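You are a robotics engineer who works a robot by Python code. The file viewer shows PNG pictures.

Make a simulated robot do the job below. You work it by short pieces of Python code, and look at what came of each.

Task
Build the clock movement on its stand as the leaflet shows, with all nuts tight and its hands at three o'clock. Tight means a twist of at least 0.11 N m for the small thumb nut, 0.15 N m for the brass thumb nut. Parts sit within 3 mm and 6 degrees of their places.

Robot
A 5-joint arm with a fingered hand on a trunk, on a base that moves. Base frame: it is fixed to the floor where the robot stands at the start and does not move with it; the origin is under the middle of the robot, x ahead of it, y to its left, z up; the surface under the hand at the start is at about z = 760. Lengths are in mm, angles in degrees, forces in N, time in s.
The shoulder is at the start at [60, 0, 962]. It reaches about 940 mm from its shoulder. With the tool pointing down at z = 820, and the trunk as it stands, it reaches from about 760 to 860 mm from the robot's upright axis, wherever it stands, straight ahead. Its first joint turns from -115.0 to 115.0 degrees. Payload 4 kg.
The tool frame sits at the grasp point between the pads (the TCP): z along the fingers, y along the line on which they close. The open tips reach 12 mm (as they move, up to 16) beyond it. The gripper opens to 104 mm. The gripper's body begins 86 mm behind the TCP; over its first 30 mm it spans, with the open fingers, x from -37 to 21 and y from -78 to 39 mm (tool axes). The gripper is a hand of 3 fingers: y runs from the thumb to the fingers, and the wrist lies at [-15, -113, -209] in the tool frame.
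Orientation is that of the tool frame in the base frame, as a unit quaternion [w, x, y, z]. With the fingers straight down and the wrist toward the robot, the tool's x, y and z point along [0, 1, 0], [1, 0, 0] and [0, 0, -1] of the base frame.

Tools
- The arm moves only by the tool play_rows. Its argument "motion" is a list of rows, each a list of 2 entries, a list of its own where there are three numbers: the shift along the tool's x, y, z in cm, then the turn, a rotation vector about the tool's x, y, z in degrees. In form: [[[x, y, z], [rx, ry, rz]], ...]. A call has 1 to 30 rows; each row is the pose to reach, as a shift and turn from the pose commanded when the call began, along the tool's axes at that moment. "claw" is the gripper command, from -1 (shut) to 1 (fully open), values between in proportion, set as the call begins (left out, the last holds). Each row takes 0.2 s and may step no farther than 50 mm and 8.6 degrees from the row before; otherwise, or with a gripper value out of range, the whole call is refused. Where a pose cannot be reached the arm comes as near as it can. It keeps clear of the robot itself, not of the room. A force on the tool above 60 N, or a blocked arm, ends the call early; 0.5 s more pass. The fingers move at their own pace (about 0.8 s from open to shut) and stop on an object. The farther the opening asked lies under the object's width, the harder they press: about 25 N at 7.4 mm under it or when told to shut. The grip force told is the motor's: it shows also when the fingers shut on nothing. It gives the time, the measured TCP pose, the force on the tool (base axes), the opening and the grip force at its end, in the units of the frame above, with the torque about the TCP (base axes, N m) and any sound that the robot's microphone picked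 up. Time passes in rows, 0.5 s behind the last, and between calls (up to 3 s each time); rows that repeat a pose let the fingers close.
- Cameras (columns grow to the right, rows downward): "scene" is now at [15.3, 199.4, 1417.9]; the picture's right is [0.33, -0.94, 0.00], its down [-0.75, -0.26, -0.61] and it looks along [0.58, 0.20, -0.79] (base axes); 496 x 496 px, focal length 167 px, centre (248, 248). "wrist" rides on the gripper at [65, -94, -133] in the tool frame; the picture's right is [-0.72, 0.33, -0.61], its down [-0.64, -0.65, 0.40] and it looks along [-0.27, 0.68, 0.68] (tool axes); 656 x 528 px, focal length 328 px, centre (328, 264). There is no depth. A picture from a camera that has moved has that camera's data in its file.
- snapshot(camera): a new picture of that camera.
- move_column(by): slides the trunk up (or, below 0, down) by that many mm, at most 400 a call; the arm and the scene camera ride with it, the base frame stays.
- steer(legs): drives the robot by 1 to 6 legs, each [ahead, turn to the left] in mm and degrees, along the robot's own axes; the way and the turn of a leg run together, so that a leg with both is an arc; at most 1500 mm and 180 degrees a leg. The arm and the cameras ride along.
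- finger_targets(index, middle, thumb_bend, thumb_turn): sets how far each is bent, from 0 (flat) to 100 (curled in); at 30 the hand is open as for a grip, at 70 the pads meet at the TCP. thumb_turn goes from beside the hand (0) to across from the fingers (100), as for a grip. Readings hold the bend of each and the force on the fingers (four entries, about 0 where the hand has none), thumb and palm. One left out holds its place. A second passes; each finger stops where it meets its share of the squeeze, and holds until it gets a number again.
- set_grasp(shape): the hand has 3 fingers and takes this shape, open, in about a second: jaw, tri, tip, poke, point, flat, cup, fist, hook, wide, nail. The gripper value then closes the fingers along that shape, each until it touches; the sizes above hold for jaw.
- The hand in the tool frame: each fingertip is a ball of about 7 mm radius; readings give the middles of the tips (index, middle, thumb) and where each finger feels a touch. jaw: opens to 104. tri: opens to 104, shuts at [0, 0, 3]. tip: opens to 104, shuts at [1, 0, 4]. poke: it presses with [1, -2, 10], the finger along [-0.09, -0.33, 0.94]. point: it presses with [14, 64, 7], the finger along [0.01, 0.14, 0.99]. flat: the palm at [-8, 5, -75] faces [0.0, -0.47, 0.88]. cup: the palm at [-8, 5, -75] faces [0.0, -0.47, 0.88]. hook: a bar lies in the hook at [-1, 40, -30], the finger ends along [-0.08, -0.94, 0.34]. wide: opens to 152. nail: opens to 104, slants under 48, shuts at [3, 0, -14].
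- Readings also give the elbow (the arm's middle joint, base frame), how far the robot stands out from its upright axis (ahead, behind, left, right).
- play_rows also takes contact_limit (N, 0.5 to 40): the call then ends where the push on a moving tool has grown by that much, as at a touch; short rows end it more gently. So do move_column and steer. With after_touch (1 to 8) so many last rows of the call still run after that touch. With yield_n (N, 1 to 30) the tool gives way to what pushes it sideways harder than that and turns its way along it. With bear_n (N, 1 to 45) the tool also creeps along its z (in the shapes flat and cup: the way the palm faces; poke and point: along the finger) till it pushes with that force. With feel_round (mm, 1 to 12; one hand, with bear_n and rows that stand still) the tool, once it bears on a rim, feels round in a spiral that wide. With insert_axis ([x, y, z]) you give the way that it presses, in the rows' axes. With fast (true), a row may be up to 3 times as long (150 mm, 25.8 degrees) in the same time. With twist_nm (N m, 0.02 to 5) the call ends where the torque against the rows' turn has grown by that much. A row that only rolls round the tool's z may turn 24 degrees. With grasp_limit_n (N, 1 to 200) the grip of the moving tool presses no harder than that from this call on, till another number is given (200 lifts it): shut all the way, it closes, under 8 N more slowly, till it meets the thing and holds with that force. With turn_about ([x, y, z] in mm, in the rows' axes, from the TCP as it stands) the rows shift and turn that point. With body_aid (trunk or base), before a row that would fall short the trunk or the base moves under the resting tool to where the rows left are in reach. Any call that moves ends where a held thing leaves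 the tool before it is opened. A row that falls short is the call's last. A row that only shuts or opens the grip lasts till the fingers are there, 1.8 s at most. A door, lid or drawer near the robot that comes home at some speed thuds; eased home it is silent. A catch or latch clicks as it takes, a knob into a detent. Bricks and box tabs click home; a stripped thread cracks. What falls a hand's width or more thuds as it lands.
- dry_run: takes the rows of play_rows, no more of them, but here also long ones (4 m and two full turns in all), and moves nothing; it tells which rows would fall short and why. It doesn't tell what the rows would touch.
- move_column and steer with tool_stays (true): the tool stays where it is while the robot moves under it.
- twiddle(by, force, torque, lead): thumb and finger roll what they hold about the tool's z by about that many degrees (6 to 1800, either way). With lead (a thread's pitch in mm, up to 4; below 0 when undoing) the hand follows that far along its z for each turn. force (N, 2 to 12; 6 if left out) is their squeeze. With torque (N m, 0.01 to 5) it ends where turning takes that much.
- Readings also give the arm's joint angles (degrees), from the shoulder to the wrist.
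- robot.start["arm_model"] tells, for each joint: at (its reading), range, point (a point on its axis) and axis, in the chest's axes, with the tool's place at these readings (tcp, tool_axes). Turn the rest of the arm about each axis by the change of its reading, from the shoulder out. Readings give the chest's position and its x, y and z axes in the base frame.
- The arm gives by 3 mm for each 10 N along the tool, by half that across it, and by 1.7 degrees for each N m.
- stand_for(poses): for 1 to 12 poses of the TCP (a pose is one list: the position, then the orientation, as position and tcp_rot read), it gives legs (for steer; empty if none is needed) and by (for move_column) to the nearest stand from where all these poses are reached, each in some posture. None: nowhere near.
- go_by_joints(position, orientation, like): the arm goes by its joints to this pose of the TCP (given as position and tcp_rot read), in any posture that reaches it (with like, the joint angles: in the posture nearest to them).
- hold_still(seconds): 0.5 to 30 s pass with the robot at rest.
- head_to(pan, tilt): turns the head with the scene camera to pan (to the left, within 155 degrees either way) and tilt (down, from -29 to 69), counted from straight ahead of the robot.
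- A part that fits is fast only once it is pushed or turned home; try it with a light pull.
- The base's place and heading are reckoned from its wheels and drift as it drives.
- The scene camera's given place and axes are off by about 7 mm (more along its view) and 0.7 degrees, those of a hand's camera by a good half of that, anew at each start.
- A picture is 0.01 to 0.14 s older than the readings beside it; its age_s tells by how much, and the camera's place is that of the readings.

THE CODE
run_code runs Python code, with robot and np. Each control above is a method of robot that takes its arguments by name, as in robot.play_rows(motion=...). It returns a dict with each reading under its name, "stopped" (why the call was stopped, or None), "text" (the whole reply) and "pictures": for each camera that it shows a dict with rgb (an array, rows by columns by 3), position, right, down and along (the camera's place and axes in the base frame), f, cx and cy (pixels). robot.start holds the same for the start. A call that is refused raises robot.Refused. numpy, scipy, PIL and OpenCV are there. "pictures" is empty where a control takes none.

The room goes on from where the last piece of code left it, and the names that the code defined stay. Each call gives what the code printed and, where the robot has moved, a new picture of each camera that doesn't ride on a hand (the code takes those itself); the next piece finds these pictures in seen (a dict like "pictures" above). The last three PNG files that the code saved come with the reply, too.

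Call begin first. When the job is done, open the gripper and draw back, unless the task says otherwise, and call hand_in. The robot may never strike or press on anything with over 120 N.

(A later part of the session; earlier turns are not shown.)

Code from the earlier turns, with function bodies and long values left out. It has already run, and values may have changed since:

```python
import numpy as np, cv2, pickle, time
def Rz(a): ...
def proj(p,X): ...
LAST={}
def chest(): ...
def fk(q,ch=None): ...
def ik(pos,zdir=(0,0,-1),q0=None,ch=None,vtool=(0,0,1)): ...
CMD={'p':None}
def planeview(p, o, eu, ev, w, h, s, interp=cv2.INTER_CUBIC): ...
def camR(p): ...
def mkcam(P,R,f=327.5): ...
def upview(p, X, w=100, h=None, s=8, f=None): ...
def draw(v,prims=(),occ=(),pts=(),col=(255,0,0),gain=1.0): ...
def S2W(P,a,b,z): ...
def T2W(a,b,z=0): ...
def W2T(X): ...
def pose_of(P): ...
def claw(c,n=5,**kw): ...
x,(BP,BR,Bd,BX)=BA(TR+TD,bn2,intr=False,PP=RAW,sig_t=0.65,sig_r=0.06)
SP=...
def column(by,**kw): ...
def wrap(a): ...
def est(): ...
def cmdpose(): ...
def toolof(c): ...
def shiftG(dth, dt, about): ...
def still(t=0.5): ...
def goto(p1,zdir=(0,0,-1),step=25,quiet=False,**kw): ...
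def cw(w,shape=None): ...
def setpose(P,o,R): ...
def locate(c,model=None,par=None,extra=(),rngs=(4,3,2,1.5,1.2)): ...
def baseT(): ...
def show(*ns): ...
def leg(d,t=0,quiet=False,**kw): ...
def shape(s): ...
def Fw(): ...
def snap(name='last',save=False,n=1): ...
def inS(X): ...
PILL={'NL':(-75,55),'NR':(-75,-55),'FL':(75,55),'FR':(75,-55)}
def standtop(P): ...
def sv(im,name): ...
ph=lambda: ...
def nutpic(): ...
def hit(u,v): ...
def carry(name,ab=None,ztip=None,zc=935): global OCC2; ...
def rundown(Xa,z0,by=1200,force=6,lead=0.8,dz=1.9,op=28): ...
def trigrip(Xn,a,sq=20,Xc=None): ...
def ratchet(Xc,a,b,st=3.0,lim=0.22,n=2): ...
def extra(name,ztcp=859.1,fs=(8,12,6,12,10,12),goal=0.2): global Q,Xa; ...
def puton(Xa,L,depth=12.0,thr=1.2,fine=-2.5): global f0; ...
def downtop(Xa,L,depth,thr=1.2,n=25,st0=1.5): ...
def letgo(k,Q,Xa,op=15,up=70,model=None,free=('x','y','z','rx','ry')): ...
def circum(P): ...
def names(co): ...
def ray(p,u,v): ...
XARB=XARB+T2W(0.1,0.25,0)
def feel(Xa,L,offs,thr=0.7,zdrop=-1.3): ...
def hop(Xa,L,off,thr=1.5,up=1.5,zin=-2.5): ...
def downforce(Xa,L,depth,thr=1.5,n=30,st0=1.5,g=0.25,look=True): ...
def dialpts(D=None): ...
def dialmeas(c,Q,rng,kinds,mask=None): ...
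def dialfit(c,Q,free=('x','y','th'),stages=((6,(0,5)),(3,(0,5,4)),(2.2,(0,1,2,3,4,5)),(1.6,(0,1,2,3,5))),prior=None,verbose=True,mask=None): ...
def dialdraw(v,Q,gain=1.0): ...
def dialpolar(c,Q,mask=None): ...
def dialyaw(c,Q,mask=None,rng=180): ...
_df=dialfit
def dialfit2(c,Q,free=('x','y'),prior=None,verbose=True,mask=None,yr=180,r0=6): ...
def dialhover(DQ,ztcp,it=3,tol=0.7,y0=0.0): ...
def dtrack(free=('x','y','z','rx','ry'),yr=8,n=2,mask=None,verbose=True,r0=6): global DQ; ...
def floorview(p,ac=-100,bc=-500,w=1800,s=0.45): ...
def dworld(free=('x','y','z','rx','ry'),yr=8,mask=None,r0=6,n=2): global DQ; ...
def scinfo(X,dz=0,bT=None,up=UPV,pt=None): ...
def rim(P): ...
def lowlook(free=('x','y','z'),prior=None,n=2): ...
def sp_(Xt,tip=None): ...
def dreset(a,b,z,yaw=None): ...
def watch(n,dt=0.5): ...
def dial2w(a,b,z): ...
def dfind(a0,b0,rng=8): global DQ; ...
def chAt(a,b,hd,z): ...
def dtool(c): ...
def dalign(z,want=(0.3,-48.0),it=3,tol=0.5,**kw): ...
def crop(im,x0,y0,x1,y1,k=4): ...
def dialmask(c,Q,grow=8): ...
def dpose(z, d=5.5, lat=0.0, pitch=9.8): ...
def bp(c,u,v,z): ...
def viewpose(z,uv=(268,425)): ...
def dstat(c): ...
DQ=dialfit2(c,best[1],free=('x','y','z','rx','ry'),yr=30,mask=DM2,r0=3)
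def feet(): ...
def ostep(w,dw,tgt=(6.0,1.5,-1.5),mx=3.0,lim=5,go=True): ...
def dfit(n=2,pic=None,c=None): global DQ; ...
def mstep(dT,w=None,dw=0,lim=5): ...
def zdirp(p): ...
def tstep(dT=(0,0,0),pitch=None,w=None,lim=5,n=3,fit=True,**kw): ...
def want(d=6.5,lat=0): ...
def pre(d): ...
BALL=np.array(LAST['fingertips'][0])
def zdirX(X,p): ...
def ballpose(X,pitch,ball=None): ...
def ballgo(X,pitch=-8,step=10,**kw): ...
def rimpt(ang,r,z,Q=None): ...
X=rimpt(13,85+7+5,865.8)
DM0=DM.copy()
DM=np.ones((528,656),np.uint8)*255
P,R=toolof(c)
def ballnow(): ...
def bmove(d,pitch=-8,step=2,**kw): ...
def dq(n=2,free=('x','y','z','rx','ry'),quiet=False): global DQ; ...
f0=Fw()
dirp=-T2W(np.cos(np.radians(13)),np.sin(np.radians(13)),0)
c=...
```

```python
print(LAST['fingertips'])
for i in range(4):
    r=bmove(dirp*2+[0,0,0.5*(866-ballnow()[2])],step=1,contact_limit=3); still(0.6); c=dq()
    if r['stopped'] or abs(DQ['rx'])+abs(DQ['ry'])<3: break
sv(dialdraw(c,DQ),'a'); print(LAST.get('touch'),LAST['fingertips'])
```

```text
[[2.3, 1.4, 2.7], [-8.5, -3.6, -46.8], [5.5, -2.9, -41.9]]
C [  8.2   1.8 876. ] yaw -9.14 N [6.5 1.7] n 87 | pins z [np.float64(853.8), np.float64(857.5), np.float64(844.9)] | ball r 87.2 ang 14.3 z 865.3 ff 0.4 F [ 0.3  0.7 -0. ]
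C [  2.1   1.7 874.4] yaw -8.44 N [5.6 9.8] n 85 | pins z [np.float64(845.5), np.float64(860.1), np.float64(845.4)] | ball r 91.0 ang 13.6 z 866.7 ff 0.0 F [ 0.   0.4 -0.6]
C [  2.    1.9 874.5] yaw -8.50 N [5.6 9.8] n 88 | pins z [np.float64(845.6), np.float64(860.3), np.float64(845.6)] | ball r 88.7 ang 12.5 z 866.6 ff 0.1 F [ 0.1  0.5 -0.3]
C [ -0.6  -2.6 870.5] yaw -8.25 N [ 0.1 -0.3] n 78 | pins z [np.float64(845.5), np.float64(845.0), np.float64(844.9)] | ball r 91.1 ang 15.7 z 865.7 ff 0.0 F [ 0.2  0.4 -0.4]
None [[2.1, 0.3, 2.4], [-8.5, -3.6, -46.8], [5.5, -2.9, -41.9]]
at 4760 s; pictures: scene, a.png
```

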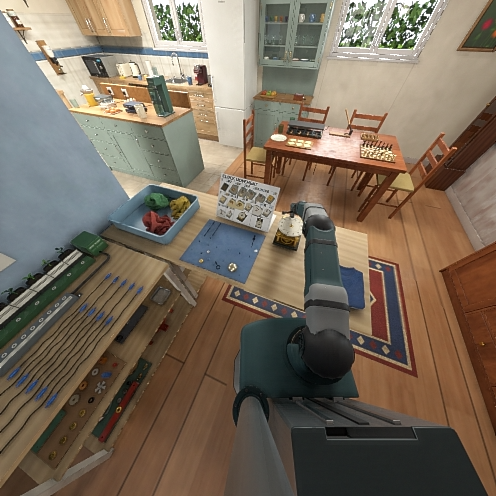

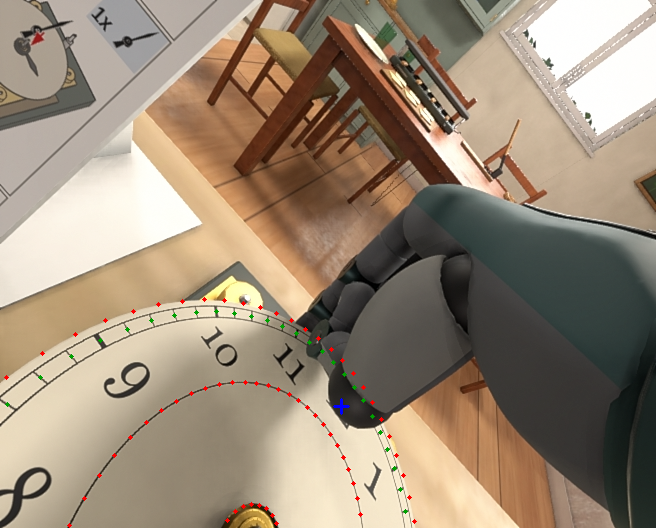

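```python
bmove(-dirp*3,step=2); bmove([0,0,45],step=10)
goto(S2W(SP,25,12,945)); still(0.8)
c=snap(n=4)
Q=dialfit2(c,DQ,free=('x','y','z','rx','ry'),yr=10,mask=DM,r0=5)
im=dialdraw(c,Q); sv(draw(dict(c,rgb=im),*standtop(SP),col=(0,0,255),pts=[XARB]),'a')
uu=proj(c,pose_of(Q)[0]).astype(int); sv(crop(c['rgb'],uu[0]-45,uu[1]-45,uu[0]+45,uu[1]+45,10),'b'); print(uu)
show('fitmodel')
```

```text
t4763 T [ 885.1 -132.4  944.6] yaw 13.9 z [0.0, -0.002, -1.0] F [0.8, 1.2, -0.8] M [0.0, 0.02, 0.03] w 0.0 gf 0.1 stop None {}
dial [ 861.3 -147.5  870.9] yaw -8.38 N [ 0.1 -0.3] n 179 / 184 med 0.09
[241 402]
## fitmodel (model, par, free, pics, sig=(0.6, 0.05), rngs=(4, 3, 2, 1.5, 1.2), mask=None, prior=None, gmin=6, verbose=True) par=dict(par); n=len(pics); nf=len(free); L130:; k=each(free); app par[k]; ->L130; L150:; []; k=np.r_; ifnot sig ->L212; <(6*n)>->L214; L212:; L214:; x=?[(k,np.zeros(0))].astype(float); x0=x.copy(); get={pp=dict(par); pp.update(zip(free,x[:nf])); pr=model(pp)#0; oc=#1; L142:; i=each(enumerate(pics))#0; p=#1; ifnot sig ->L224; <pert(p,x[(nf+(6*i)):((nf+(6*i))+6)])>->L226; L224:; L226:; app p; ->L142; L232:; []; p=oc; i=p; return (?,pp,pr,i); ?; p=?; i=?; RERAISE }; L324:; p=each(pics); prep(p); ->L324; L356:; ?; L364:; rng=each(rngs); pp=get(x)#0; pr=#1; oc=#2; cs=#3; data=[]; L406:; c=each(cs); P=samples(pr,c['position'])#0; T=#1; I=#2; uv=proj(c,P); t=(proj(c,(P+(0.1*T)))-uv); t=(t/=(np.linalg.norm(t,axis=1,keepdims=True)+1e-12)); nr=np.c_[(-t[(:,1)],t[(:,0)])]; ok=((((((uv[(:,0)]>4)&(uv[(:,0)]<651))&(uv[(:,1)]>4))&(uv[(:,1)]<523))&(((P-c['position'])@c['along'])>20))&~occluded(P,c['position'],oc)); m=c.get('mask',mask); _IF_NONE m ->L1094; ok=(ok&=(m[(np.clip(uv[(:,1)].astype(int),0,527),np.clip(uv[(:,0)].astype(int),0,655))]>0)); L1094:; e=findedges(c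,np.where(ok[(:,None)],uv,100.0),nr,rng,gmin)#0; k=#1; ok=(ok&=k); data.append((ok,e[ok],nr[ok],I[ok])); ->L406; L1260:; ?; res={pp=get(x)#0; pr=#1; oc=#2; cs=#3; L98:; c=each(zip(cs,data))#0; ok=#1#0; e=#1; nr=#2; I=#3; app ((proj(c,samples(pr,c['position'])[0][ok])-e)*nr).sum(1); ->L98; L222:; []; I=np.concatenate; nr=e; e=ok; ok=c; c=I; return ?(nr); ?; I=?; nr=?; e=?; ok=?; c=?; RERAISE }; L1322:; k=each(free); if prior ->L1350; prior; L1350:; app (1/{}.get(k,20.0)); ->L1322; L1392:; []; k=np.r_; ifnot sig ->L1530; <np.tile((1/np.r_[(([sig[0]]*3),([sig[1]]*3))]),n)>->L1532; L1530:; L1532:; pw=?[(k,[])]; r=res(x); L1636:; j=each(range(len(x))); app ((res((x+(0.001*np.eye(len(x))[j])))-r)/0.001); ->L1636; L1748:; []; j=np.array; J=?(j).T; dx=np.zeros(len(x)); L1868:; it=each(range(8)); ifnot it ->L1916; <(rng*0.25)>->L1918; L1916:; L1918:; w=((1/(1+(((r+(J@dx))/rng)**2)))/0.25); A=(((J.T*w)@J)+np.diag((pw**2))); dx=np.linalg.solve(A,((-(J.T*w)@r)-((pw**2)*(x-x0)))); ->L1868; L2154:; ?; x=(x+dx); ->L364; L2174:; ?; pp=get(x)#0; pr=#1; oc=#2; cs=#3; r=res(x); sd=np.sqrt(np.diag(np.linalg.inv(A))); ifnot verbose ->L2636; print('n',len(r),('med %.2f'%np.median(abs(r))),' '.join({?; L12:; k=each(.0)#0; s_=#1; YIELD_VALUE ; ('%s=%.2f(%.2f)'%(k,pp[k],s_)); ->L12; L52:; ?; return None; RERAISE }<zip(free,sd)>)); ifnot sig ->L2636; ifnot (verbose>1) ->L2636; print(x[nf:].reshape(-1,6)); L2636:; fitmodel.data=data; fitmodel.sd=dict(zip(free,sd)); fitmodel.med=np.median(abs(r)); return (pp,cs); ?; k=?; RERAISE ; ?; k=?; RERAISE ; ?; j=?; RERAISE
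at 4763 s; pictures: scene, a.png, b.png
```

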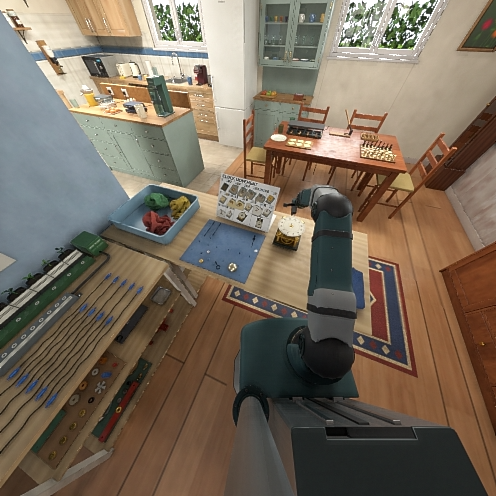

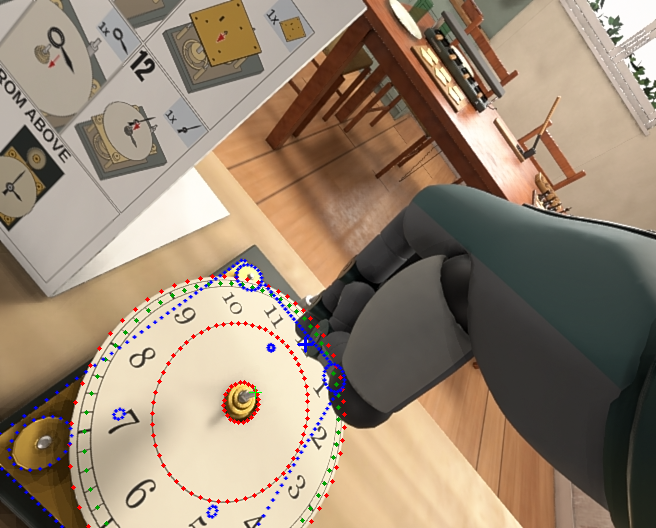

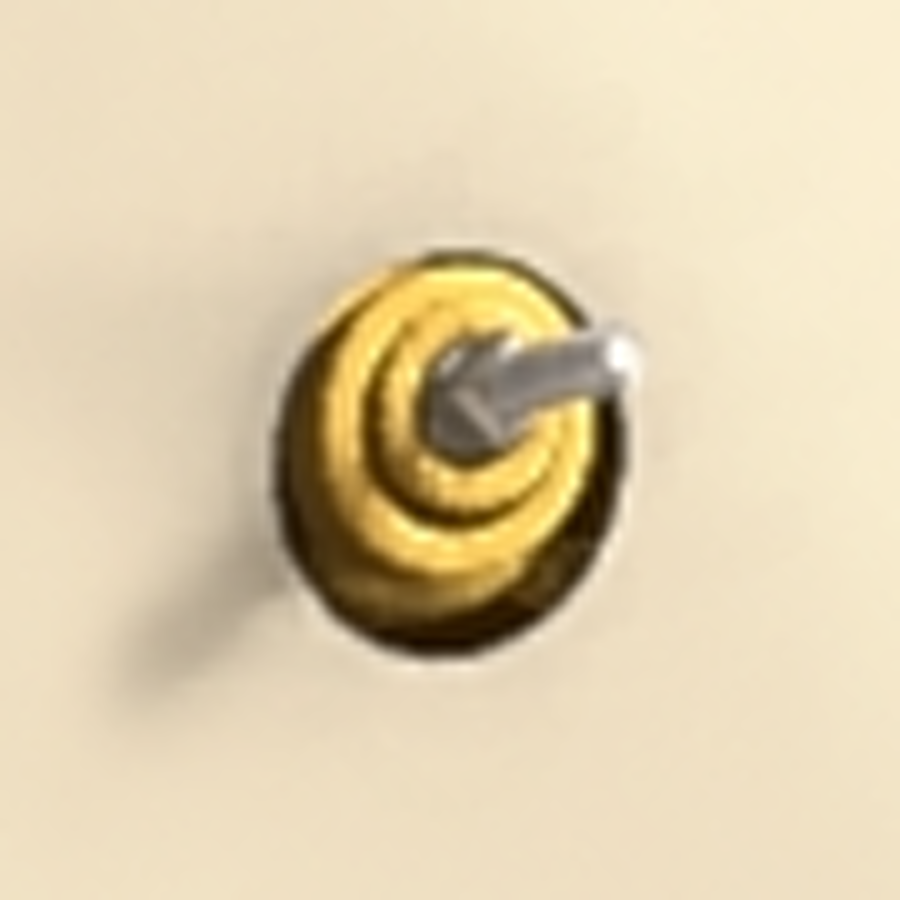

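```python
DQ=Q
BALL=np.array([2.1,0.3,2.8])
def spt(ang,r,z): return S2W(SP,r*np.cos(np.radians(ang)),r*np.sin(np.radians(ang)),z)
X=spt(-94,99,869.8)
ballgo(X+[0,0,70],pitch=0); ballgo(X+[0,0,15],pitch=0,step=8); still(0.6); f0=Fw()
def bmove(d,pitch=None,step=2,**kw):
    p,Rc=cmdpose(); return ballgo(p+Rc@BALL+np.array(d,float),BP[0] if pitch is None else pitch,step=step,**kw)
BP=[0]
c=dq()
r=bmove([0,0,869.8-ballnow()[2]],step=3,contact_limit=2); still(0.6); c=dq()
def radial(ang): return S2W(SP,np.cos(np.radians(ang)),np.sin(np.radians(ang)),0)-S2W(SP,0,0,0)
for i in range(8):
    r=bmove(-radial(-94)*(3 if i<3 else 2)+[0,0,0.5*(869.8-ballnow()[2])],step=1,contact_limit=4); still(0.6); c=dq()
    if r['stopped'] or LAST['finger forces'][0]>1.8: break
sv(dialdraw(c,DQ),'a'); print(LAST.get('touch'),LAST['fingertips'])
```

```text
C [ -0.8  -3.  870.8] yaw -8.33 N [ 0.  -0.3] n 212 | pins z [np.float64(845.7), np.float64(845.3), np.float64(845.4)] | ball r 95.3 ang -93.5 z 885.4 ff 0.0 F [0. 0. 0.]
C [ -1.2  -3.  870.2] yaw -8.29 N [ 0.1 -0.3] n 198 | pins z [np.float64(845.2), np.float64(844.8), np.float64(844.7)] | ball r 95.5 ang -94.2 z 868.0 ff 0.0 F [-0.  -0.   0.1]
C [ -1.4  -3.  870.2] yaw -8.36 N [ 0.1 -0.4] n 197 | pins z [np.float64(845.2), np.float64(844.7), np.float64(844.7)] | ball r 92.9 ang -94.1 z 869.1 ff 0.0 F [-0.2 -0.  -0.6]
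C [ -1.   -0.6 870.7] yaw -8.73 N [-0.1  0. ] n 196 | pins z [np.float64(845.3), np.float64(845.3), np.float64(845.4)] | ball r 90.9 ang -94.3 z 871.2 ff 0.1 F [ 0.  -0.4 -0.1]
C [ -1.1   1.9 870.6] yaw -8.90 N [-0.  0.] n 193 | pins z [np.float64(845.2), np.float64(845.2), np.float64(845.3)] | ball r 90.8 ang -93.7 z 868.6 ff 0.5 F [-0.  -0.8  0.1]
C [ -0.1   2.1 870.6] yaw -8.54 N [-0.  0.] n 196 | pins z [np.float64(845.1), np.float64(845.2), np.float64(845.2)] | ball r 90.3 ang -94.5 z 869.8 ff 0.6 F [-0.1 -0.6 -0.2]
C [ -0.3   2.  870.4] yaw -11.78 N [0. 0.] n 197 | pins z [np.float64(845.0), np.float64(845.0), np.float64(845.0)] | ball r 89.0 ang -94.5 z 869.7 ff 3.3 F [-0.1 -3.  -0.2]
[[8.3, 0.8, -0.1], None, None] [[1.6, 0.3, 2.5], [-8.5, -3.6, -46.8], [5.5, -2.9, -41.9]]
at 4779 s; pictures: scene, a.png
```

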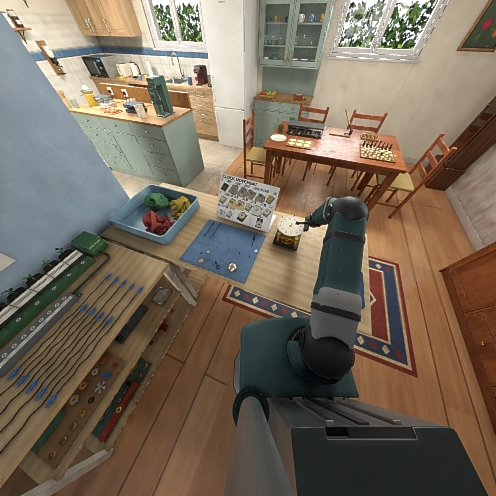

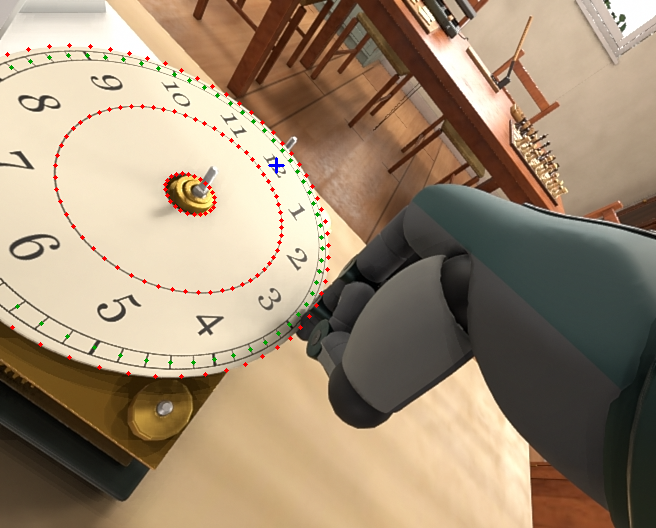

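```python
def tang(ang): return radial(ang+90)
def ballang():
    b=inS(ballnow()); return np.degrees(np.arctan2(b[1],b[0]))
def drag(ds,Fn=2.5,z=869.8):
    a=ballang(); F=Fw()-f0; fr=T2W(F[0],F[1],0)@radial(a)
    d=tang(a)*ds-radial(a)*np.clip((Fn-fr)*0.35,-0.8,0.8)+[0,0,0.4*(z-ballnow()[2])]
    r=bmove(d,step=1.0); still(0.6); return dq()
for i in range(8):
    c=drag(2.0)
    if wrap(DQ['th']-SP['th'])>-4.5 or abs(DQ['rx'])+abs(DQ['ry'])>1.2: break
sv(dialdraw(c,DQ),'a'); print(LAST.get('touch'),LAST['fingertips'])
```

```text
C [  0.3   2.8 870.2] yaw -12.08 N [0.1 0.2] n 194 | pins z [np.float64(844.7), np.float64(845.0), np.float64(844.7)] | ball r 88.4 ang -94.4 z 869.6 ff 3.7 F [-0.7 -3.8 -0.2]
C [  0.3   2.6 870.8] yaw -9.29 N [-0.  0.] n 193 | pins z [np.float64(845.3), np.float64(845.4), np.float64(845.4)] | ball r 89.0 ang -92.0 z 869.9 ff 2.8 F [ 0.4 -3.5 -0.1]
C [ -0.2   2.9 870.2] yaw -6.66 N [-0. -0.] n 189 | pins z [np.float64(844.8), np.float64(844.7), np.float64(844.8)] | ball r 89.1 ang -91.1 z 868.9 ff 2.8 F [ 0.5 -2.3  0.6]
C [ -0.5   2.4 870.1] yaw -6.59 N [0.1 0.1] n 191 | pins z [np.float64(844.6), np.float64(844.9), np.float64(844.6)] | ball r 89.4 ang -88.8 z 869.5 ff 2.7 F [ 0.5 -2.3 -0.1]
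C [ -0.6   2.2 869.8] yaw -3.57 N [0.7 0. ] n 186 | pins z [np.float64(844.9), np.float64(844.9), np.float64(843.7)] | ball r 89.2 ang -88.0 z 869.2 ff 2.3 F [-0.1 -2.2 -0.3]
[[6.4, 1.5, 1.4], None, None] [[2.2, 1.9, 3.0], [-8.5, -3.6, -46.8], [5.5, -2.9, -41.9]]
at 4788 s; pictures: scene, a.png
```

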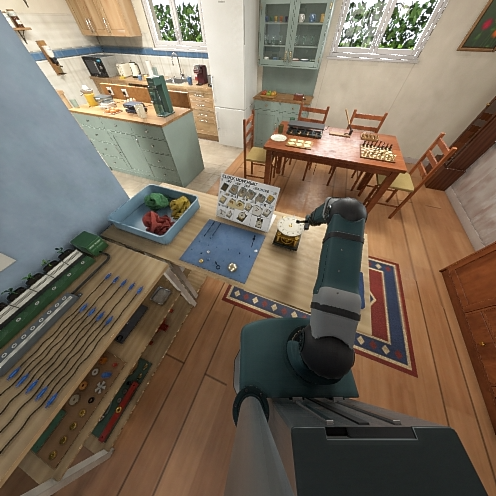

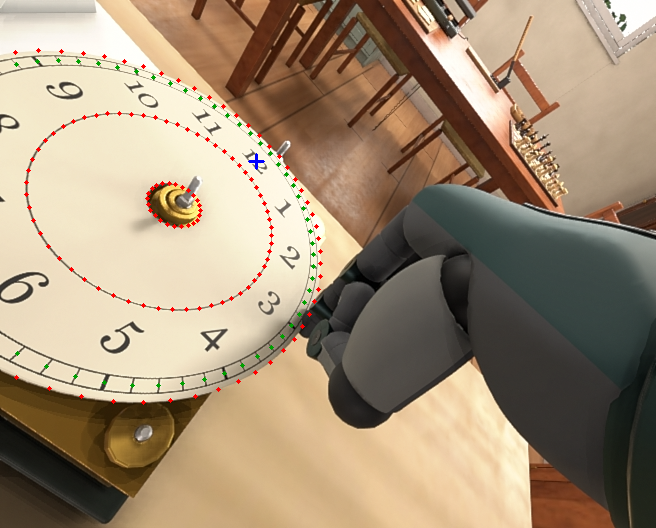

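```python
for i in range(3):
    c=drag(1.0,Fn=1.8)
    if DQ['z']<868.3: break
sv(dialdraw(c,DQ),'a')
```

```text
C [ -0.7   2.8 870.1] yaw -3.72 N [0.5 0. ] n 191 | pins z [np.float64(845.1), np.float64(845.2), np.float64(844.2)] | ball r 89.6 ang -87.1 z 870.2 ff 1.3 F [ 0.8 -1.2 -0.4]
C [ -0.1   2.4 869.8] yaw -3.40 N [ 0.7 -0. ] n 184 | pins z [np.float64(844.9), np.float64(845.0), np.float64(843.8)] | ball r 89.2 ang -87.1 z 869.7 ff 1.8 F [-0.4 -2.1 -0.4]
C [  0.6   2.2 868.2] yaw -2.06 N [2.3 0.5] n 183 | pins z [np.float64(844.2), np.float64(845.0), np.float64(840.6)] | ball r 89.0 ang -86.8 z 869.2 ff 2.4 F [ 0.3 -2.3 -0.6]
at 4792 s; pictures: scene, a.png
```

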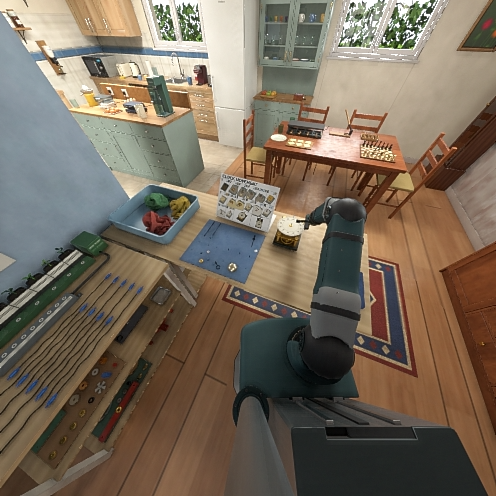

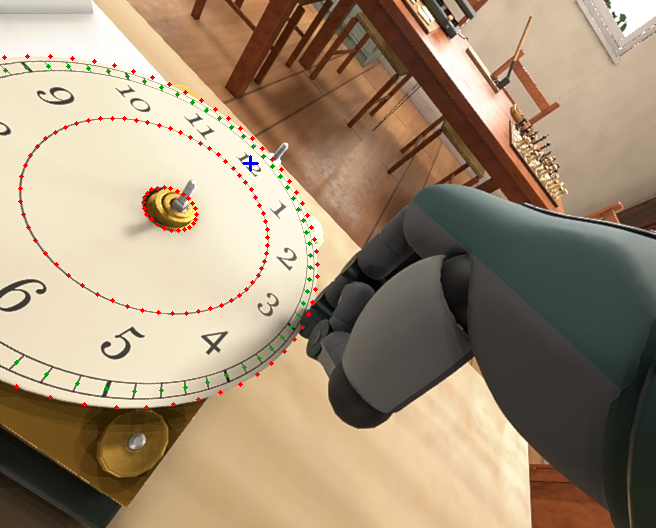

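```python
bmove(radial(ballang())*7,step=2); bmove([0,0,65],step=10); still(0.6)
c=dq()
X=spt(108,101,868.5)
ballgo(X+[0,0,65],pitch=0); ballgo(X+[0,0,15],pitch=0,step=8); still(0.6); f0=Fw()
c=dq()
r=bmove([0,0,868.3-ballnow()[2]],step=3,contact_limit=2); still(0.6); c=dq()
sv(dialdraw(c,DQ),'a')
```

```text
C [  0.4   2.4 868.3] yaw -2.78 N [ 2.1 -0. ] n 202 | pins z [np.float64(844.5), np.float64(844.6), np.float64(840.9)] | ball r 95.0 ang -86.8 z 934.7 ff 0.0 F [ 0.  0. -0.]
C [  0.6   2.3 869.5] yaw -2.76 N [ 2.2 -0.1] n 91 | pins z [np.float64(845.8), np.float64(845.8), np.float64(842.0)] | ball r 99.9 ang 109.3 z 882.5 ff 0.0 F [0. 0. 0.]
C [ -0.1   2.6 869.6] yaw -2.74 N [ 2.1 -0.1] n 83 | pins z [np.float64(845.8), np.float64(845.8), np.float64(842.2)] | ball r 99.3 ang 108.5 z 868.6 ff 0.0 F [-0.2 -0.2 -0.5]
at 4804 s; pictures: scene, a.png
```

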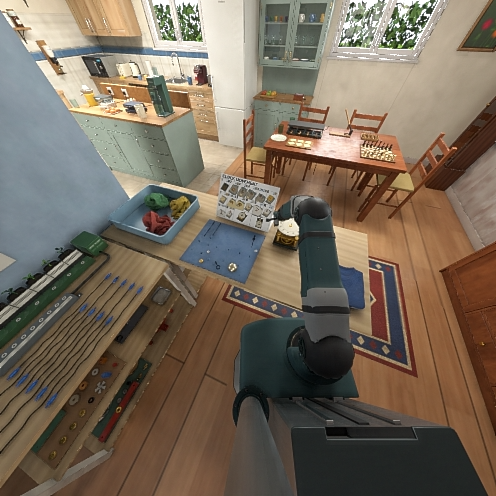

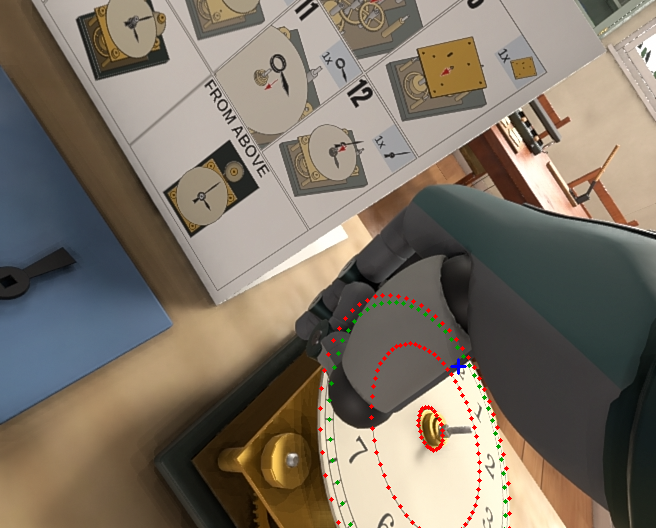

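```python
for i in range(12):
    rr=np.linalg.norm((ballnow()-pose_of(DQ)[0])[:2])
    r=bmove(-radial(108)*(2.5 if rr>95 else 1.0)+[0,0,0.4*(868.5-ballnow()[2])],step=1,contact_limit=4); still(0.6); c=dq()
    if r['stopped'] or LAST['finger forces'][0]>2 or np.hypot(DQ['rx'],DQ['ry'])<0.7: break
sv(dialdraw(c,DQ),'a')
```

```text
C [  0.2   2.6 869. ] yaw -2.71 N [ 2.2 -0. ] n 75 | pins z [np.float64(845.3), np.float64(845.4), np.float64(841.5)] | ball r 97.5 ang 109.7 z 867.4 ff 0.0 F [ 0.2  0.2 -0.1]
C [  0.2   2.5 869.2] yaw -2.73 N [2.1 0. ] n 85 | pins z [np.float64(845.5), np.float64(845.6), np.float64(841.8)] | ball r 94.7 ang 108.6 z 868.1 ff 0.0 F [-0.3 -0.1 -0.2]
C [  0.4   2.6 869.2] yaw -2.73 N [ 2.1 -0.1] n 90 | pins z [np.float64(845.5), np.float64(845.4), np.float64(841.8)] | ball r 94.4 ang 108.8 z 868.1 ff 0.0 F [ 0.3 -0.1 -0.1]
C [ -0.3   2.4 868.7] yaw -2.80 N [ 2.2 -0. ] n 87 | pins z [np.float64(844.9), np.float64(845.0), np.float64(841.2)] | ball r 93.5 ang 108.8 z 867.4 ff 0.0 F [-0.1  0.3 -0.1]
C [  0.4   2.5 868.9] yaw -2.76 N [2.2 0. ] n 95 | pins z [np.float64(845.1), np.float64(845.3), np.float64(841.4)] | ball r 93.1 ang 109.0 z 868.7 ff 0.0 F [ 0.2  0.  -0. ]
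C [  1.4   2.9 869.1] yaw -2.80 N [2.1 0. ] n 91 | pins z [np.float64(845.3), np.float64(845.4), np.float64(841.7)] | ball r 91.7 ang 109.2 z 868.9 ff 0.1 F [-0.1 -0.  -0.2]
C [  0.    2.5 868.5] yaw -2.75 N [ 2.2 -0.1] n 88 | pins z [np.float64(844.9), np.float64(844.8), np.float64(841.0)] | ball r 90.8 ang 108.7 z 869.5 ff 0.1 F [-0.  -0.1 -0. ]
C [  0.5   2.1 868.9] yaw -2.67 N [2.1 0. ] n 87 | pins z [np.float64(845.1), np.float64(845.2), np.float64(841.5)] | ball r 90.2 ang 108.8 z 868.4 ff 0.3 F [ 0.2  0.3 -0.1]
C [  0.6   2.1 868.9] yaw -2.67 N [2.1 0. ] n 88 | pins z [np.float64(845.0), np.float64(845.2), np.float64(841.5)] | ball r 90.3 ang 108.8 z 868.4 ff 0.3 F [-0.2 -0.1 -0.2]
C [  0.9   1.  869.2] yaw -1.24 N [ 2.1 -0. ] n 93 | pins z [np.float64(845.5), np.float64(845.4), np.float64(841.7)] | ball r 88.6 ang 109.1 z 868.0 ff 0.7 F [-0.3  1.  -0.1]
C [ -0.6  -1.1 866.6] yaw -0.06 N [0.1 0.1] n 93 | pins z [np.float64(841.2), np.float64(841.3), np.float64(841.1)] | ball r 89.1 ang 108.3 z 868.6 ff 0.5 F [-0.1  0.6 -0. ]
at 4819 s; pictures: scene, a.png
```

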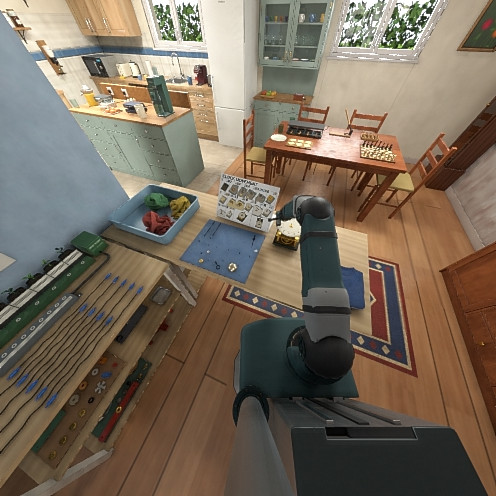

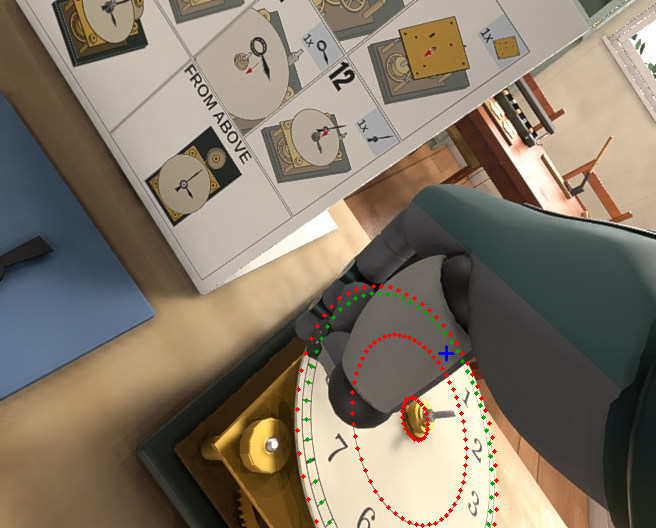

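```python
bmove(radial(108)*6,step=2); bmove([0,0,70],step=10); still(0.5)
shape('tip'); claw(cw(30),3,grasp_limit_n=5)
DM=DM0.copy()
goto(S2W(SP,10,-20,950)); still(0.8)
c=snap(n=4); 
DQ=dialfit2(c,dict(DQ,rx=0,ry=0),free=('x','y','z','rx','ry'),yr=10,mask=None,r0=5); feet()
uu=proj(c,pose_of(DQ)[0]).astype(int); sv(crop(c['rgb'],uu[0]-45,uu[1]-45,uu[0]+45,uu[1]+45,10),'a')
goto(S2W(SP,-130,-40,950)); 
goto(S2W(SP,-170,-40,860),zdirX(S2W(SP,-170,-40,860),-50),step=15); still(0.8)
c2=snap(n=4); sv(c2['rgb'],'b'); print(inS(c2['position']))
uu=proj(c2,S2W(SP,0,10,855)).astype(int); print(uu); sv(crop(c2['rgb'],max(0,uu[0]-90),max(0,uu[1]-90),uu[0]+90,uu[1]+90,5),'c')
```

```text
t4827 T [ 871.  -163.2  946.9] yaw 11.6 z [-0.007, -0.003, -1.0] F [0.5, -0.3, 0.0] M [0.02, -0.02, 0.03] w 31.2 gf 0.0 stop None {}
dial [ 861.7 -144.9  866.6] yaw 0.02 N [-0. -0.] n 231 / 240 med 0.08
L pin [-45.   39.6 841.2]; R pin [-45.  -40.4 841.2]; F pin [ 55.   -0.3 841.3]; 
centre [ -0.   -0.4 866.6] stud tip in dial [ 0.2  0.6 27.3]
lowest rim [-82.1 -22.4 864.5]
t4830 T [ 730.5 -185.2  950.1] yaw 12.3 z [0.0, -0.001, -1.0] F [-0.7, -0.8, 0.5] M [0.01, -0.01, -0.03] w 31.2 gf 0.1 stop None {}
t4833 T [ 692.  -183.5  859.2] yaw 9.5 z [0.733, 0.204, -0.649] F [-0.2, 0.5, -0.2] M [-0.02, 0.01, -0.01] w 31.2 gf 0.0 stop None {}
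[-342.51  -10.06  877.24]
[268 274]
at 4834 s; pictures: scene, a.png, b.png, c.png
```

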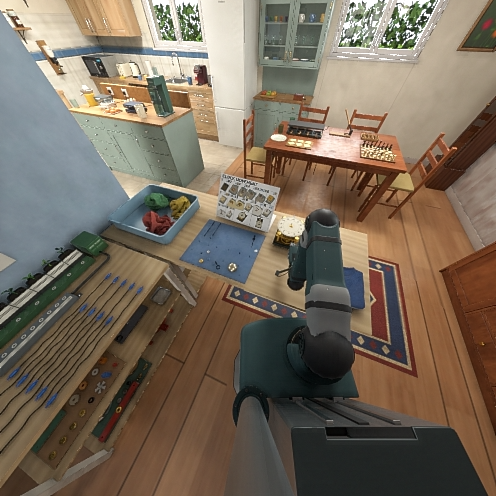

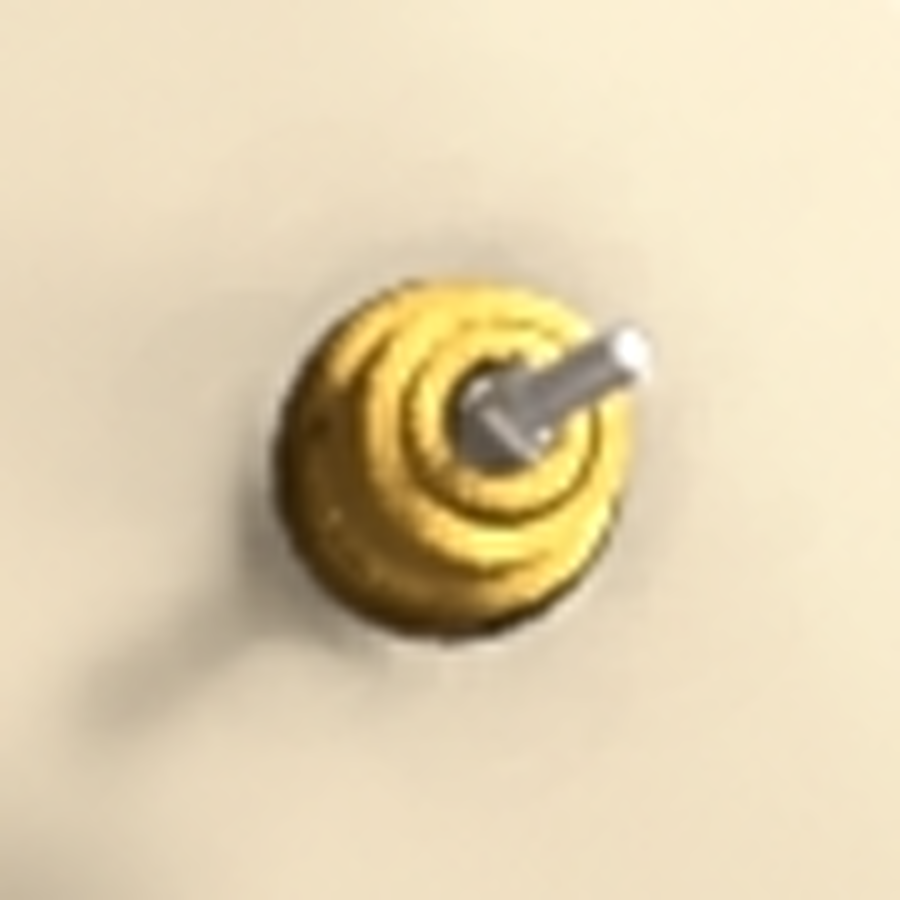

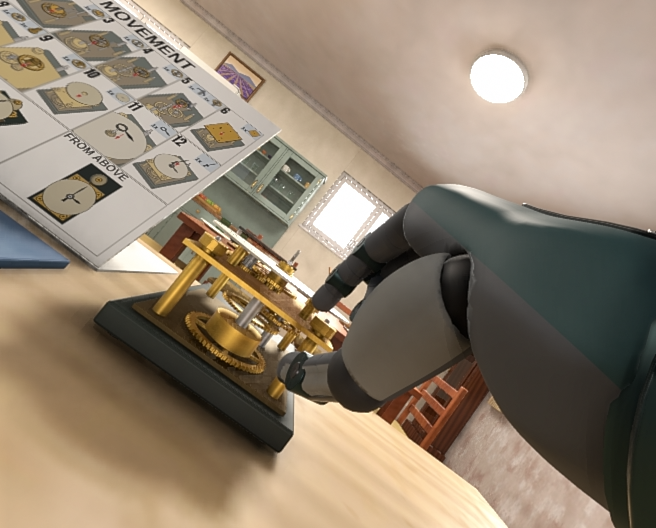

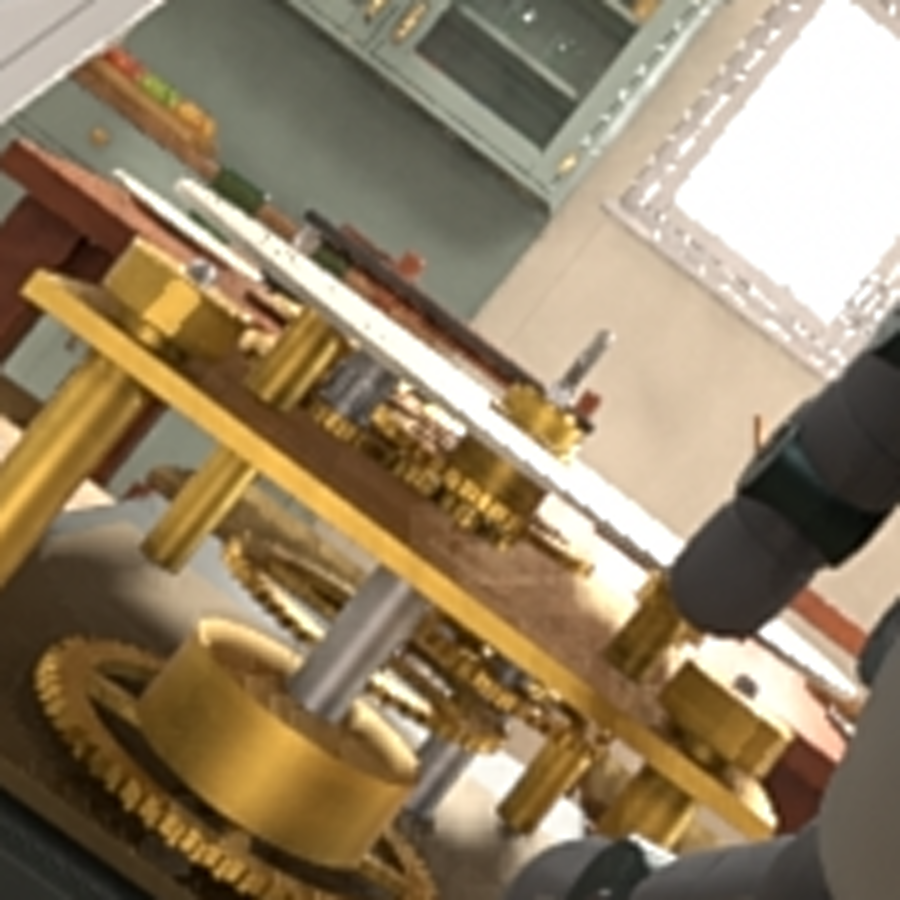

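```python
show('upview')
def circ(X,r,n=40): 
    a=np.radians(np.arange(0,360,360/n)); return X+np.c_[r*np.cos(a),r*np.sin(a),0*a]
c3=locate(dict(c2),standtop,SP); print(locate.d,locate.n)
v_=upview(c3,S2W(SP,0,12,858),f=3000) if False else None
def zoomview(c,X,f=3000,size=(900,600)):
    d=X-c['position']; d/=np.linalg.norm(d); r=np.cross(d,[0,0,1]); r/=np.linalg.norm(r); dn=np.cross(d,r)
    W,H=size; uu,vv=np.meshgrid(np.arange(W)+0.5-W/2,np.arange(H)+0.5-H/2)
    D=d+uu[...,None]*r/f+vv[...,None]*dn/f
    p=proj(c,c['position']+D*100)
    im=cv2.remap(c['rgb'],(p[...,0]-0.5).astype(np.float32),(p[...,1]-0.5).astype(np.float32),cv2.INTER_CUBIC)
    return dict(rgb=im,position=c['position'],right=r,down=dn,along=d,f=f,cx=W/2,cy=H/2)
z_=zoomview(c3,S2W(SP,0,8,860),f=2800)
im=z_['rgb'].copy(); sv(im,'a')
for X,r in ((S2W(SP,0,33.2,849.3),22.2),(S2W(SP,0,33.2,861.7),5.4),(S2W(SP,0,0,854),27),(S2W(SP,0,0,874.7),9.2),(S2W(SP,0,0,893.5),2.1)):
    for p in proj(z_,circ(X,r)): cv2.circle(im,(int(p[0]),int(p[1])),1,(255,0,0),-1)
sv(im,'b')
```

```text
## upview (p, X, w=100, h=None, s=8, f=None) if h ->L22; h; L22:; h=w; X=np.array(X,float); a=(X-p['position']); D=np.linalg.norm(a); a=(a/=D); ri=np.cross(a,[]+(0, 0, 1.0)); ifnot (np.linalg.norm(ri)<0.05) ->L342; ri=np.array([]+(0, -1.0, 0)); ri=(ri-=(a*(ri@a))); L342:; ri=(ri/=np.linalg.norm(ri)); dn=np.cross(a,ri); v=dict(position=p['position'],right=ri,down=dn,along=a,f=(D*s),cx=(int((w*s))/2),cy=(int((h*s))/2)); v['rgb']=planeview(p,X,ri,dn,w,h,s); return v 

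[-0.19  0.7  -0.38] 132
at 4834 s; pictures: a.png, b.png
```

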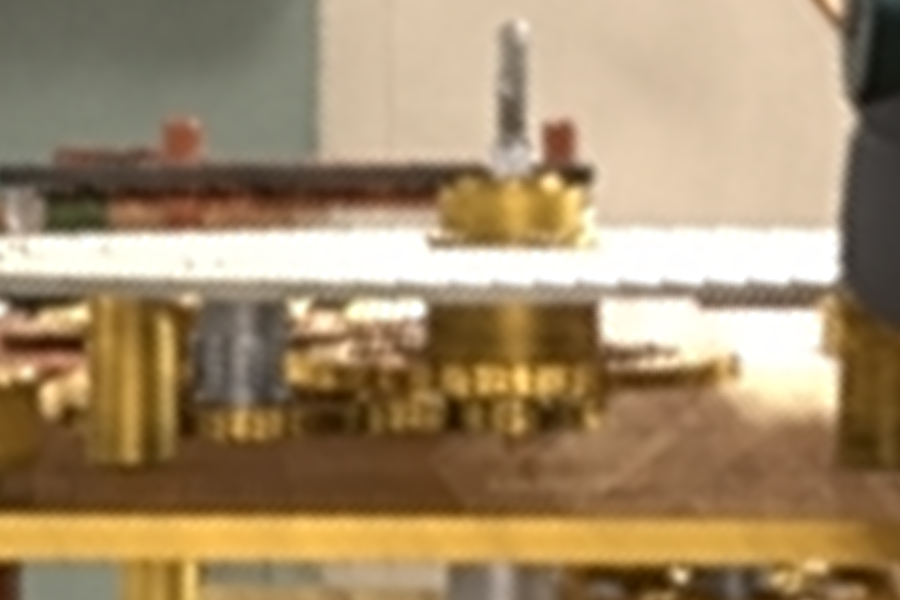

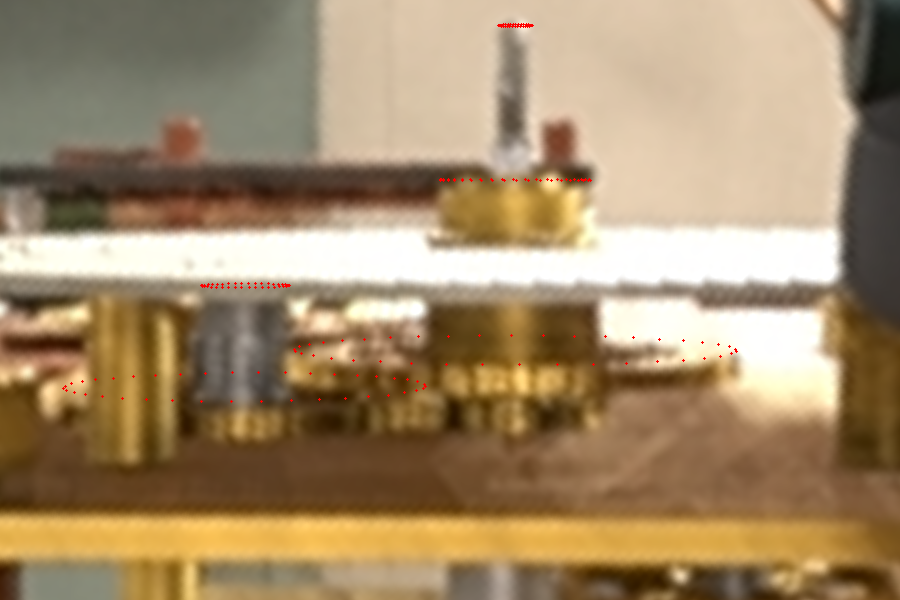

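```python
goto(S2W(SP,-200,-50,980),step=20)
column(1249-chest()[0][2])
b=baseT(); hd=np.radians(b[2])
goto(T2W(b[0]+500*np.cos(hd),b[1]+500*np.sin(hd),1060),step=25)
leg(-260)
def driveto(a,b,hd=None):
    p=baseT(); d=np.array([a,b])-p[:2]; h=np.degrees(np.arctan2(d[1],d[0]))
    if abs(wrap(h-p[2]))>0.8: leg(0,wrap(h-p[2]))
    p=baseT(); d=np.array([a,b])-p[:2]; leg(d@[np.cos(np.radians(p[2])),np.sin(np.radians(p[2]))])
    if hd is not None: leg(0,wrap(hd-baseT()[2]))
driveto(0,-37,0.0)
print(baseT())
```

```text
t4837 T [ 661.6 -196.5  980.8] yaw 12.7 z [-0.001, -0.001, -1.0] F [0.4, 0.0, 0.0] M [0.03, 0.0, -0.02] w 31.2 gf 0.0 stop None {}
chest [319.0, -120.5, 1246.3] None
t4839 T [ 588.7 -155.2 1062.3] yaw 20.2 z [-0.001, -0.003, -1.0] F [-0.1, -0.7, 0.8] M [0.0, 0.0, 0.02] w 31.2 gf 0.1 stop None {}
leg -260 0 -> [-109.3 -438.3   22.3] moved 253.6 0.4 dt 1.9 None
leg 0 52.5 -> [-108.5 -439.3   74.8] moved 1.3 52.6 dt 2.8 None
leg 416.7 0 -> [ -3.7 -43.1  74.4] moved 409.8 -0.4 dt 2.8 None
leg 0 -74.4 -> [ -0.1 -44.2  -1.4] moved 3.8 -75.9 dt 4.0 None
[ -0.06 -44.17  -1.43]
at 4851 s; pictures: scene
```

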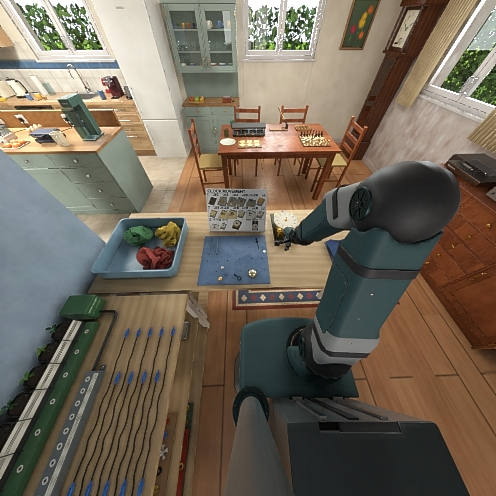

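```python
DIAL0=setpose(DQ,S2W(SP,0,0,866.3),Rz(SP['th']))
show('shiftG')
def dreloc(c,rng=12,apply=True,mask=None,z=False):
    best=None
    for da in np.arange(-rng,rng+0.1,4):
        for db in np.arange(-rng,rng+0.1,4):
            Q=dict(DIAL0); X=T2W(da,db,0); Q['x']+=X[0]; Q['y']+=X[1]
            n=dialmeas(c,Q,2.5,(0,5),mask)[0].shape[0]
            if best is None or n>best[0]: best=(n,Q)
    Q=dialfit2(c,best[1],free=('x','y','z') if z else ('x','y'),yr=6,mask=mask,r0=5)
    dt=np.array([DIAL0['x']-Q['x'],DIAL0['y']-Q['y'],0]); dth=DIAL0['th']-Q['th']
    print('shift',W2T(dt).round(1),round(dth,2))
    if apply:
        ab=np.array([Q['x'],Q['y'],0]); shiftG(dth,dt,ab); R=Rz(dth)
        c.update(mkcam(R@(c['position']-ab)+ab+dt,R@camR(c))); CMD['p']=None
    return Q
goto(T2W(720,-200,960)); still(0.8)
c=snap(n=3); Q=dreloc(c,rng=24); sv(dialdraw(c,DIAL0),'a'); print(baseT())
```

```text
## shiftG (dth, dt, about) R=Rz(dth); about=np.array(about,float); G['t']=(((R@(G['t']-about))+about)+dt); G['th']=(G['th']+=dth); _IF_NONE CMD['p'] ->L278; CMD['p']=(((R@(CMD['p']-about))+about)+dt); CMD['R']=(R@CMD['R']); L278:; reframe(); return None 

t4854 T [ 719.2 -201.   958.6] yaw -14.2 z [-0.004, -0.001, -1.0] F [0.2, 0.1, -0.2] M [0.03, 0.02, -0.02] w 31.2 gf 0.0 stop None {}
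dial [ 865.7 -152.   866.3] yaw -0.20 N [0. 0.] n 225 / 231 med 0.17
shift [-3.9  7.4  0. ] 0.2
[ -4.36 -39.74  -1.23]
at 4855 s; pictures: scene, a.png
```

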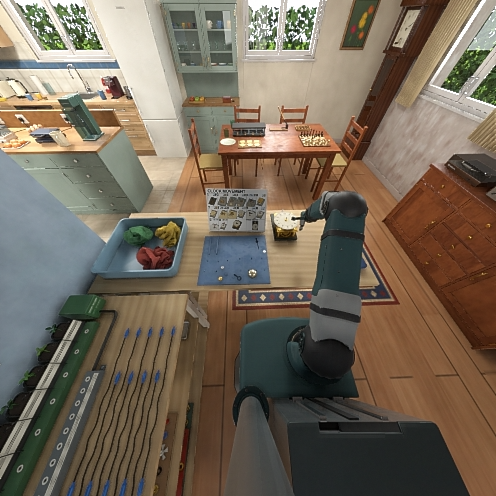

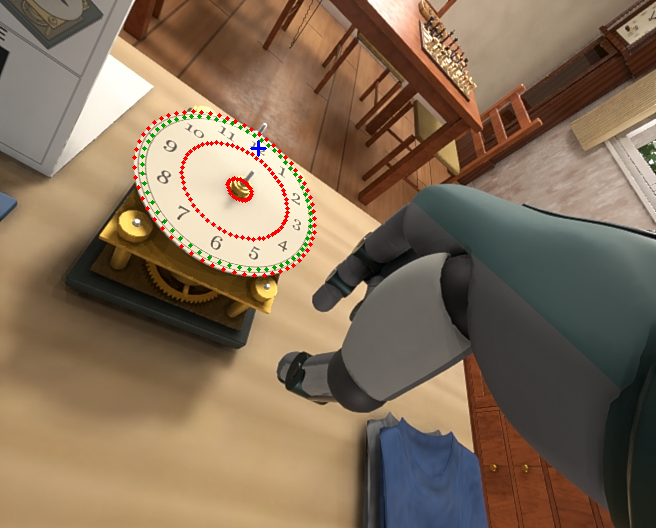

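```python
show('topview'); show('planeview')
goto(T2W(760,110,930),zdirX(T2W(760,110,930),-25)); still(0.8)
cL=snap(n=4)
o=T2W(880,150,826); e1=T2W(0,-1,0); e2=-T2W(140,0,262)/np.hypot(140,262)
sv(planeview(cL,T2W(895,170,853),e1,e2,380,230,3),'a')
goto(T2W(560,150,900)); goto(T2W(495,170,830)); still(0.8)
cH=snap(n=4); sv(cH['rgb'],'b')
sv(planeview(cH,T2W(480,200,769),T2W(0,-1,0),T2W(-1,0,0),110,110,8),'c')
```

```text
## topview (p_, ac, bc, w, s, z, g=20) im=planeview(p_,T2W(ac,bc,z),T2W(0,-1,0),T2W(-1,0,0),w,w,s).copy(); L152:; a=each(range(0,1200,g)); v=int((((ac-a)+(w/2))*s)); ifnot (0<=v) ->L238; if (v<(w*s)) ->L236; ->L152; L236:; ->L244; L238:; ?; ->L152; L244:; cv2.putText(im,str(a),(2,(v+4)),0,0.4,(255, 255, 0)); L350:; b=each(range(-700,700,g)); cv2.circle(im,(int((((bc-b)+(w/2))*s)),v),1,(255, 255, 0),-1); ->L350; L454:; ?; ->L152; L462:; ?; L498:; b=each(range(-700,700,(2*g))); u=int((((bc-b)+(w/2))*s)); ifnot (0<=u) ->L584; if (u<(w*s)) ->L582; ->L498; L582:; ->L590; L584:; ?; ->L498; L590:; cv2.putText(im,str(b),((u-12),12),0,0.4,(255, 255, 0)); ->L498; L674:; ?; return im 

## planeview (p, o, eu, ev, w, h, s, interp=2) us=(((np.arange(int((w*s)))+0.5)/s)-(w/2)); vs=(((np.arange(int((h*s)))+0.5)/s)-(h/2)); X=((np.array(o,float)+(us[(None,:,None)]*np.array(eu,float)))+(vs[(:,None,None)]*np.array(ev,float))); uv=(proj(p,X).astype(np.float32)-0.5); bad=(((X-np.array(p['position']))@np.array(p['along']))<1); uv[bad]=-10; return cv2.remap(p['rgb'],uv[(Ellipsis, 0)],uv[(Ellipsis, 1)],interp) 

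t4858 T [761.5 110.8 930.9] yaw 10.9 z [0.419, 0.083, -0.904] F [0.1, 0.0, -0.1] M [-0.05, 0.0, -0.01] w 31.2 gf 0.1 stop None {}
t4861 T [561.7 152.2 901.4] yaw 19.3 z [0.001, 0.003, -1.0] F [-0.4, 0.1, -0.5] M [-0.02, -0.02, -0.02] w 31.2 gf 0.1 stop None {}
t4862 T [496.6 170.9 829.7] yaw 24.1 z [0.002, -0.0, -1.0] F [1.0, -0.6, -0.8] M [-0.01, -0.03, 0.01] w 31.2 gf 0.0 stop None {}
at 4863 s; pictures: scene, a.png, b.png, c.png
```

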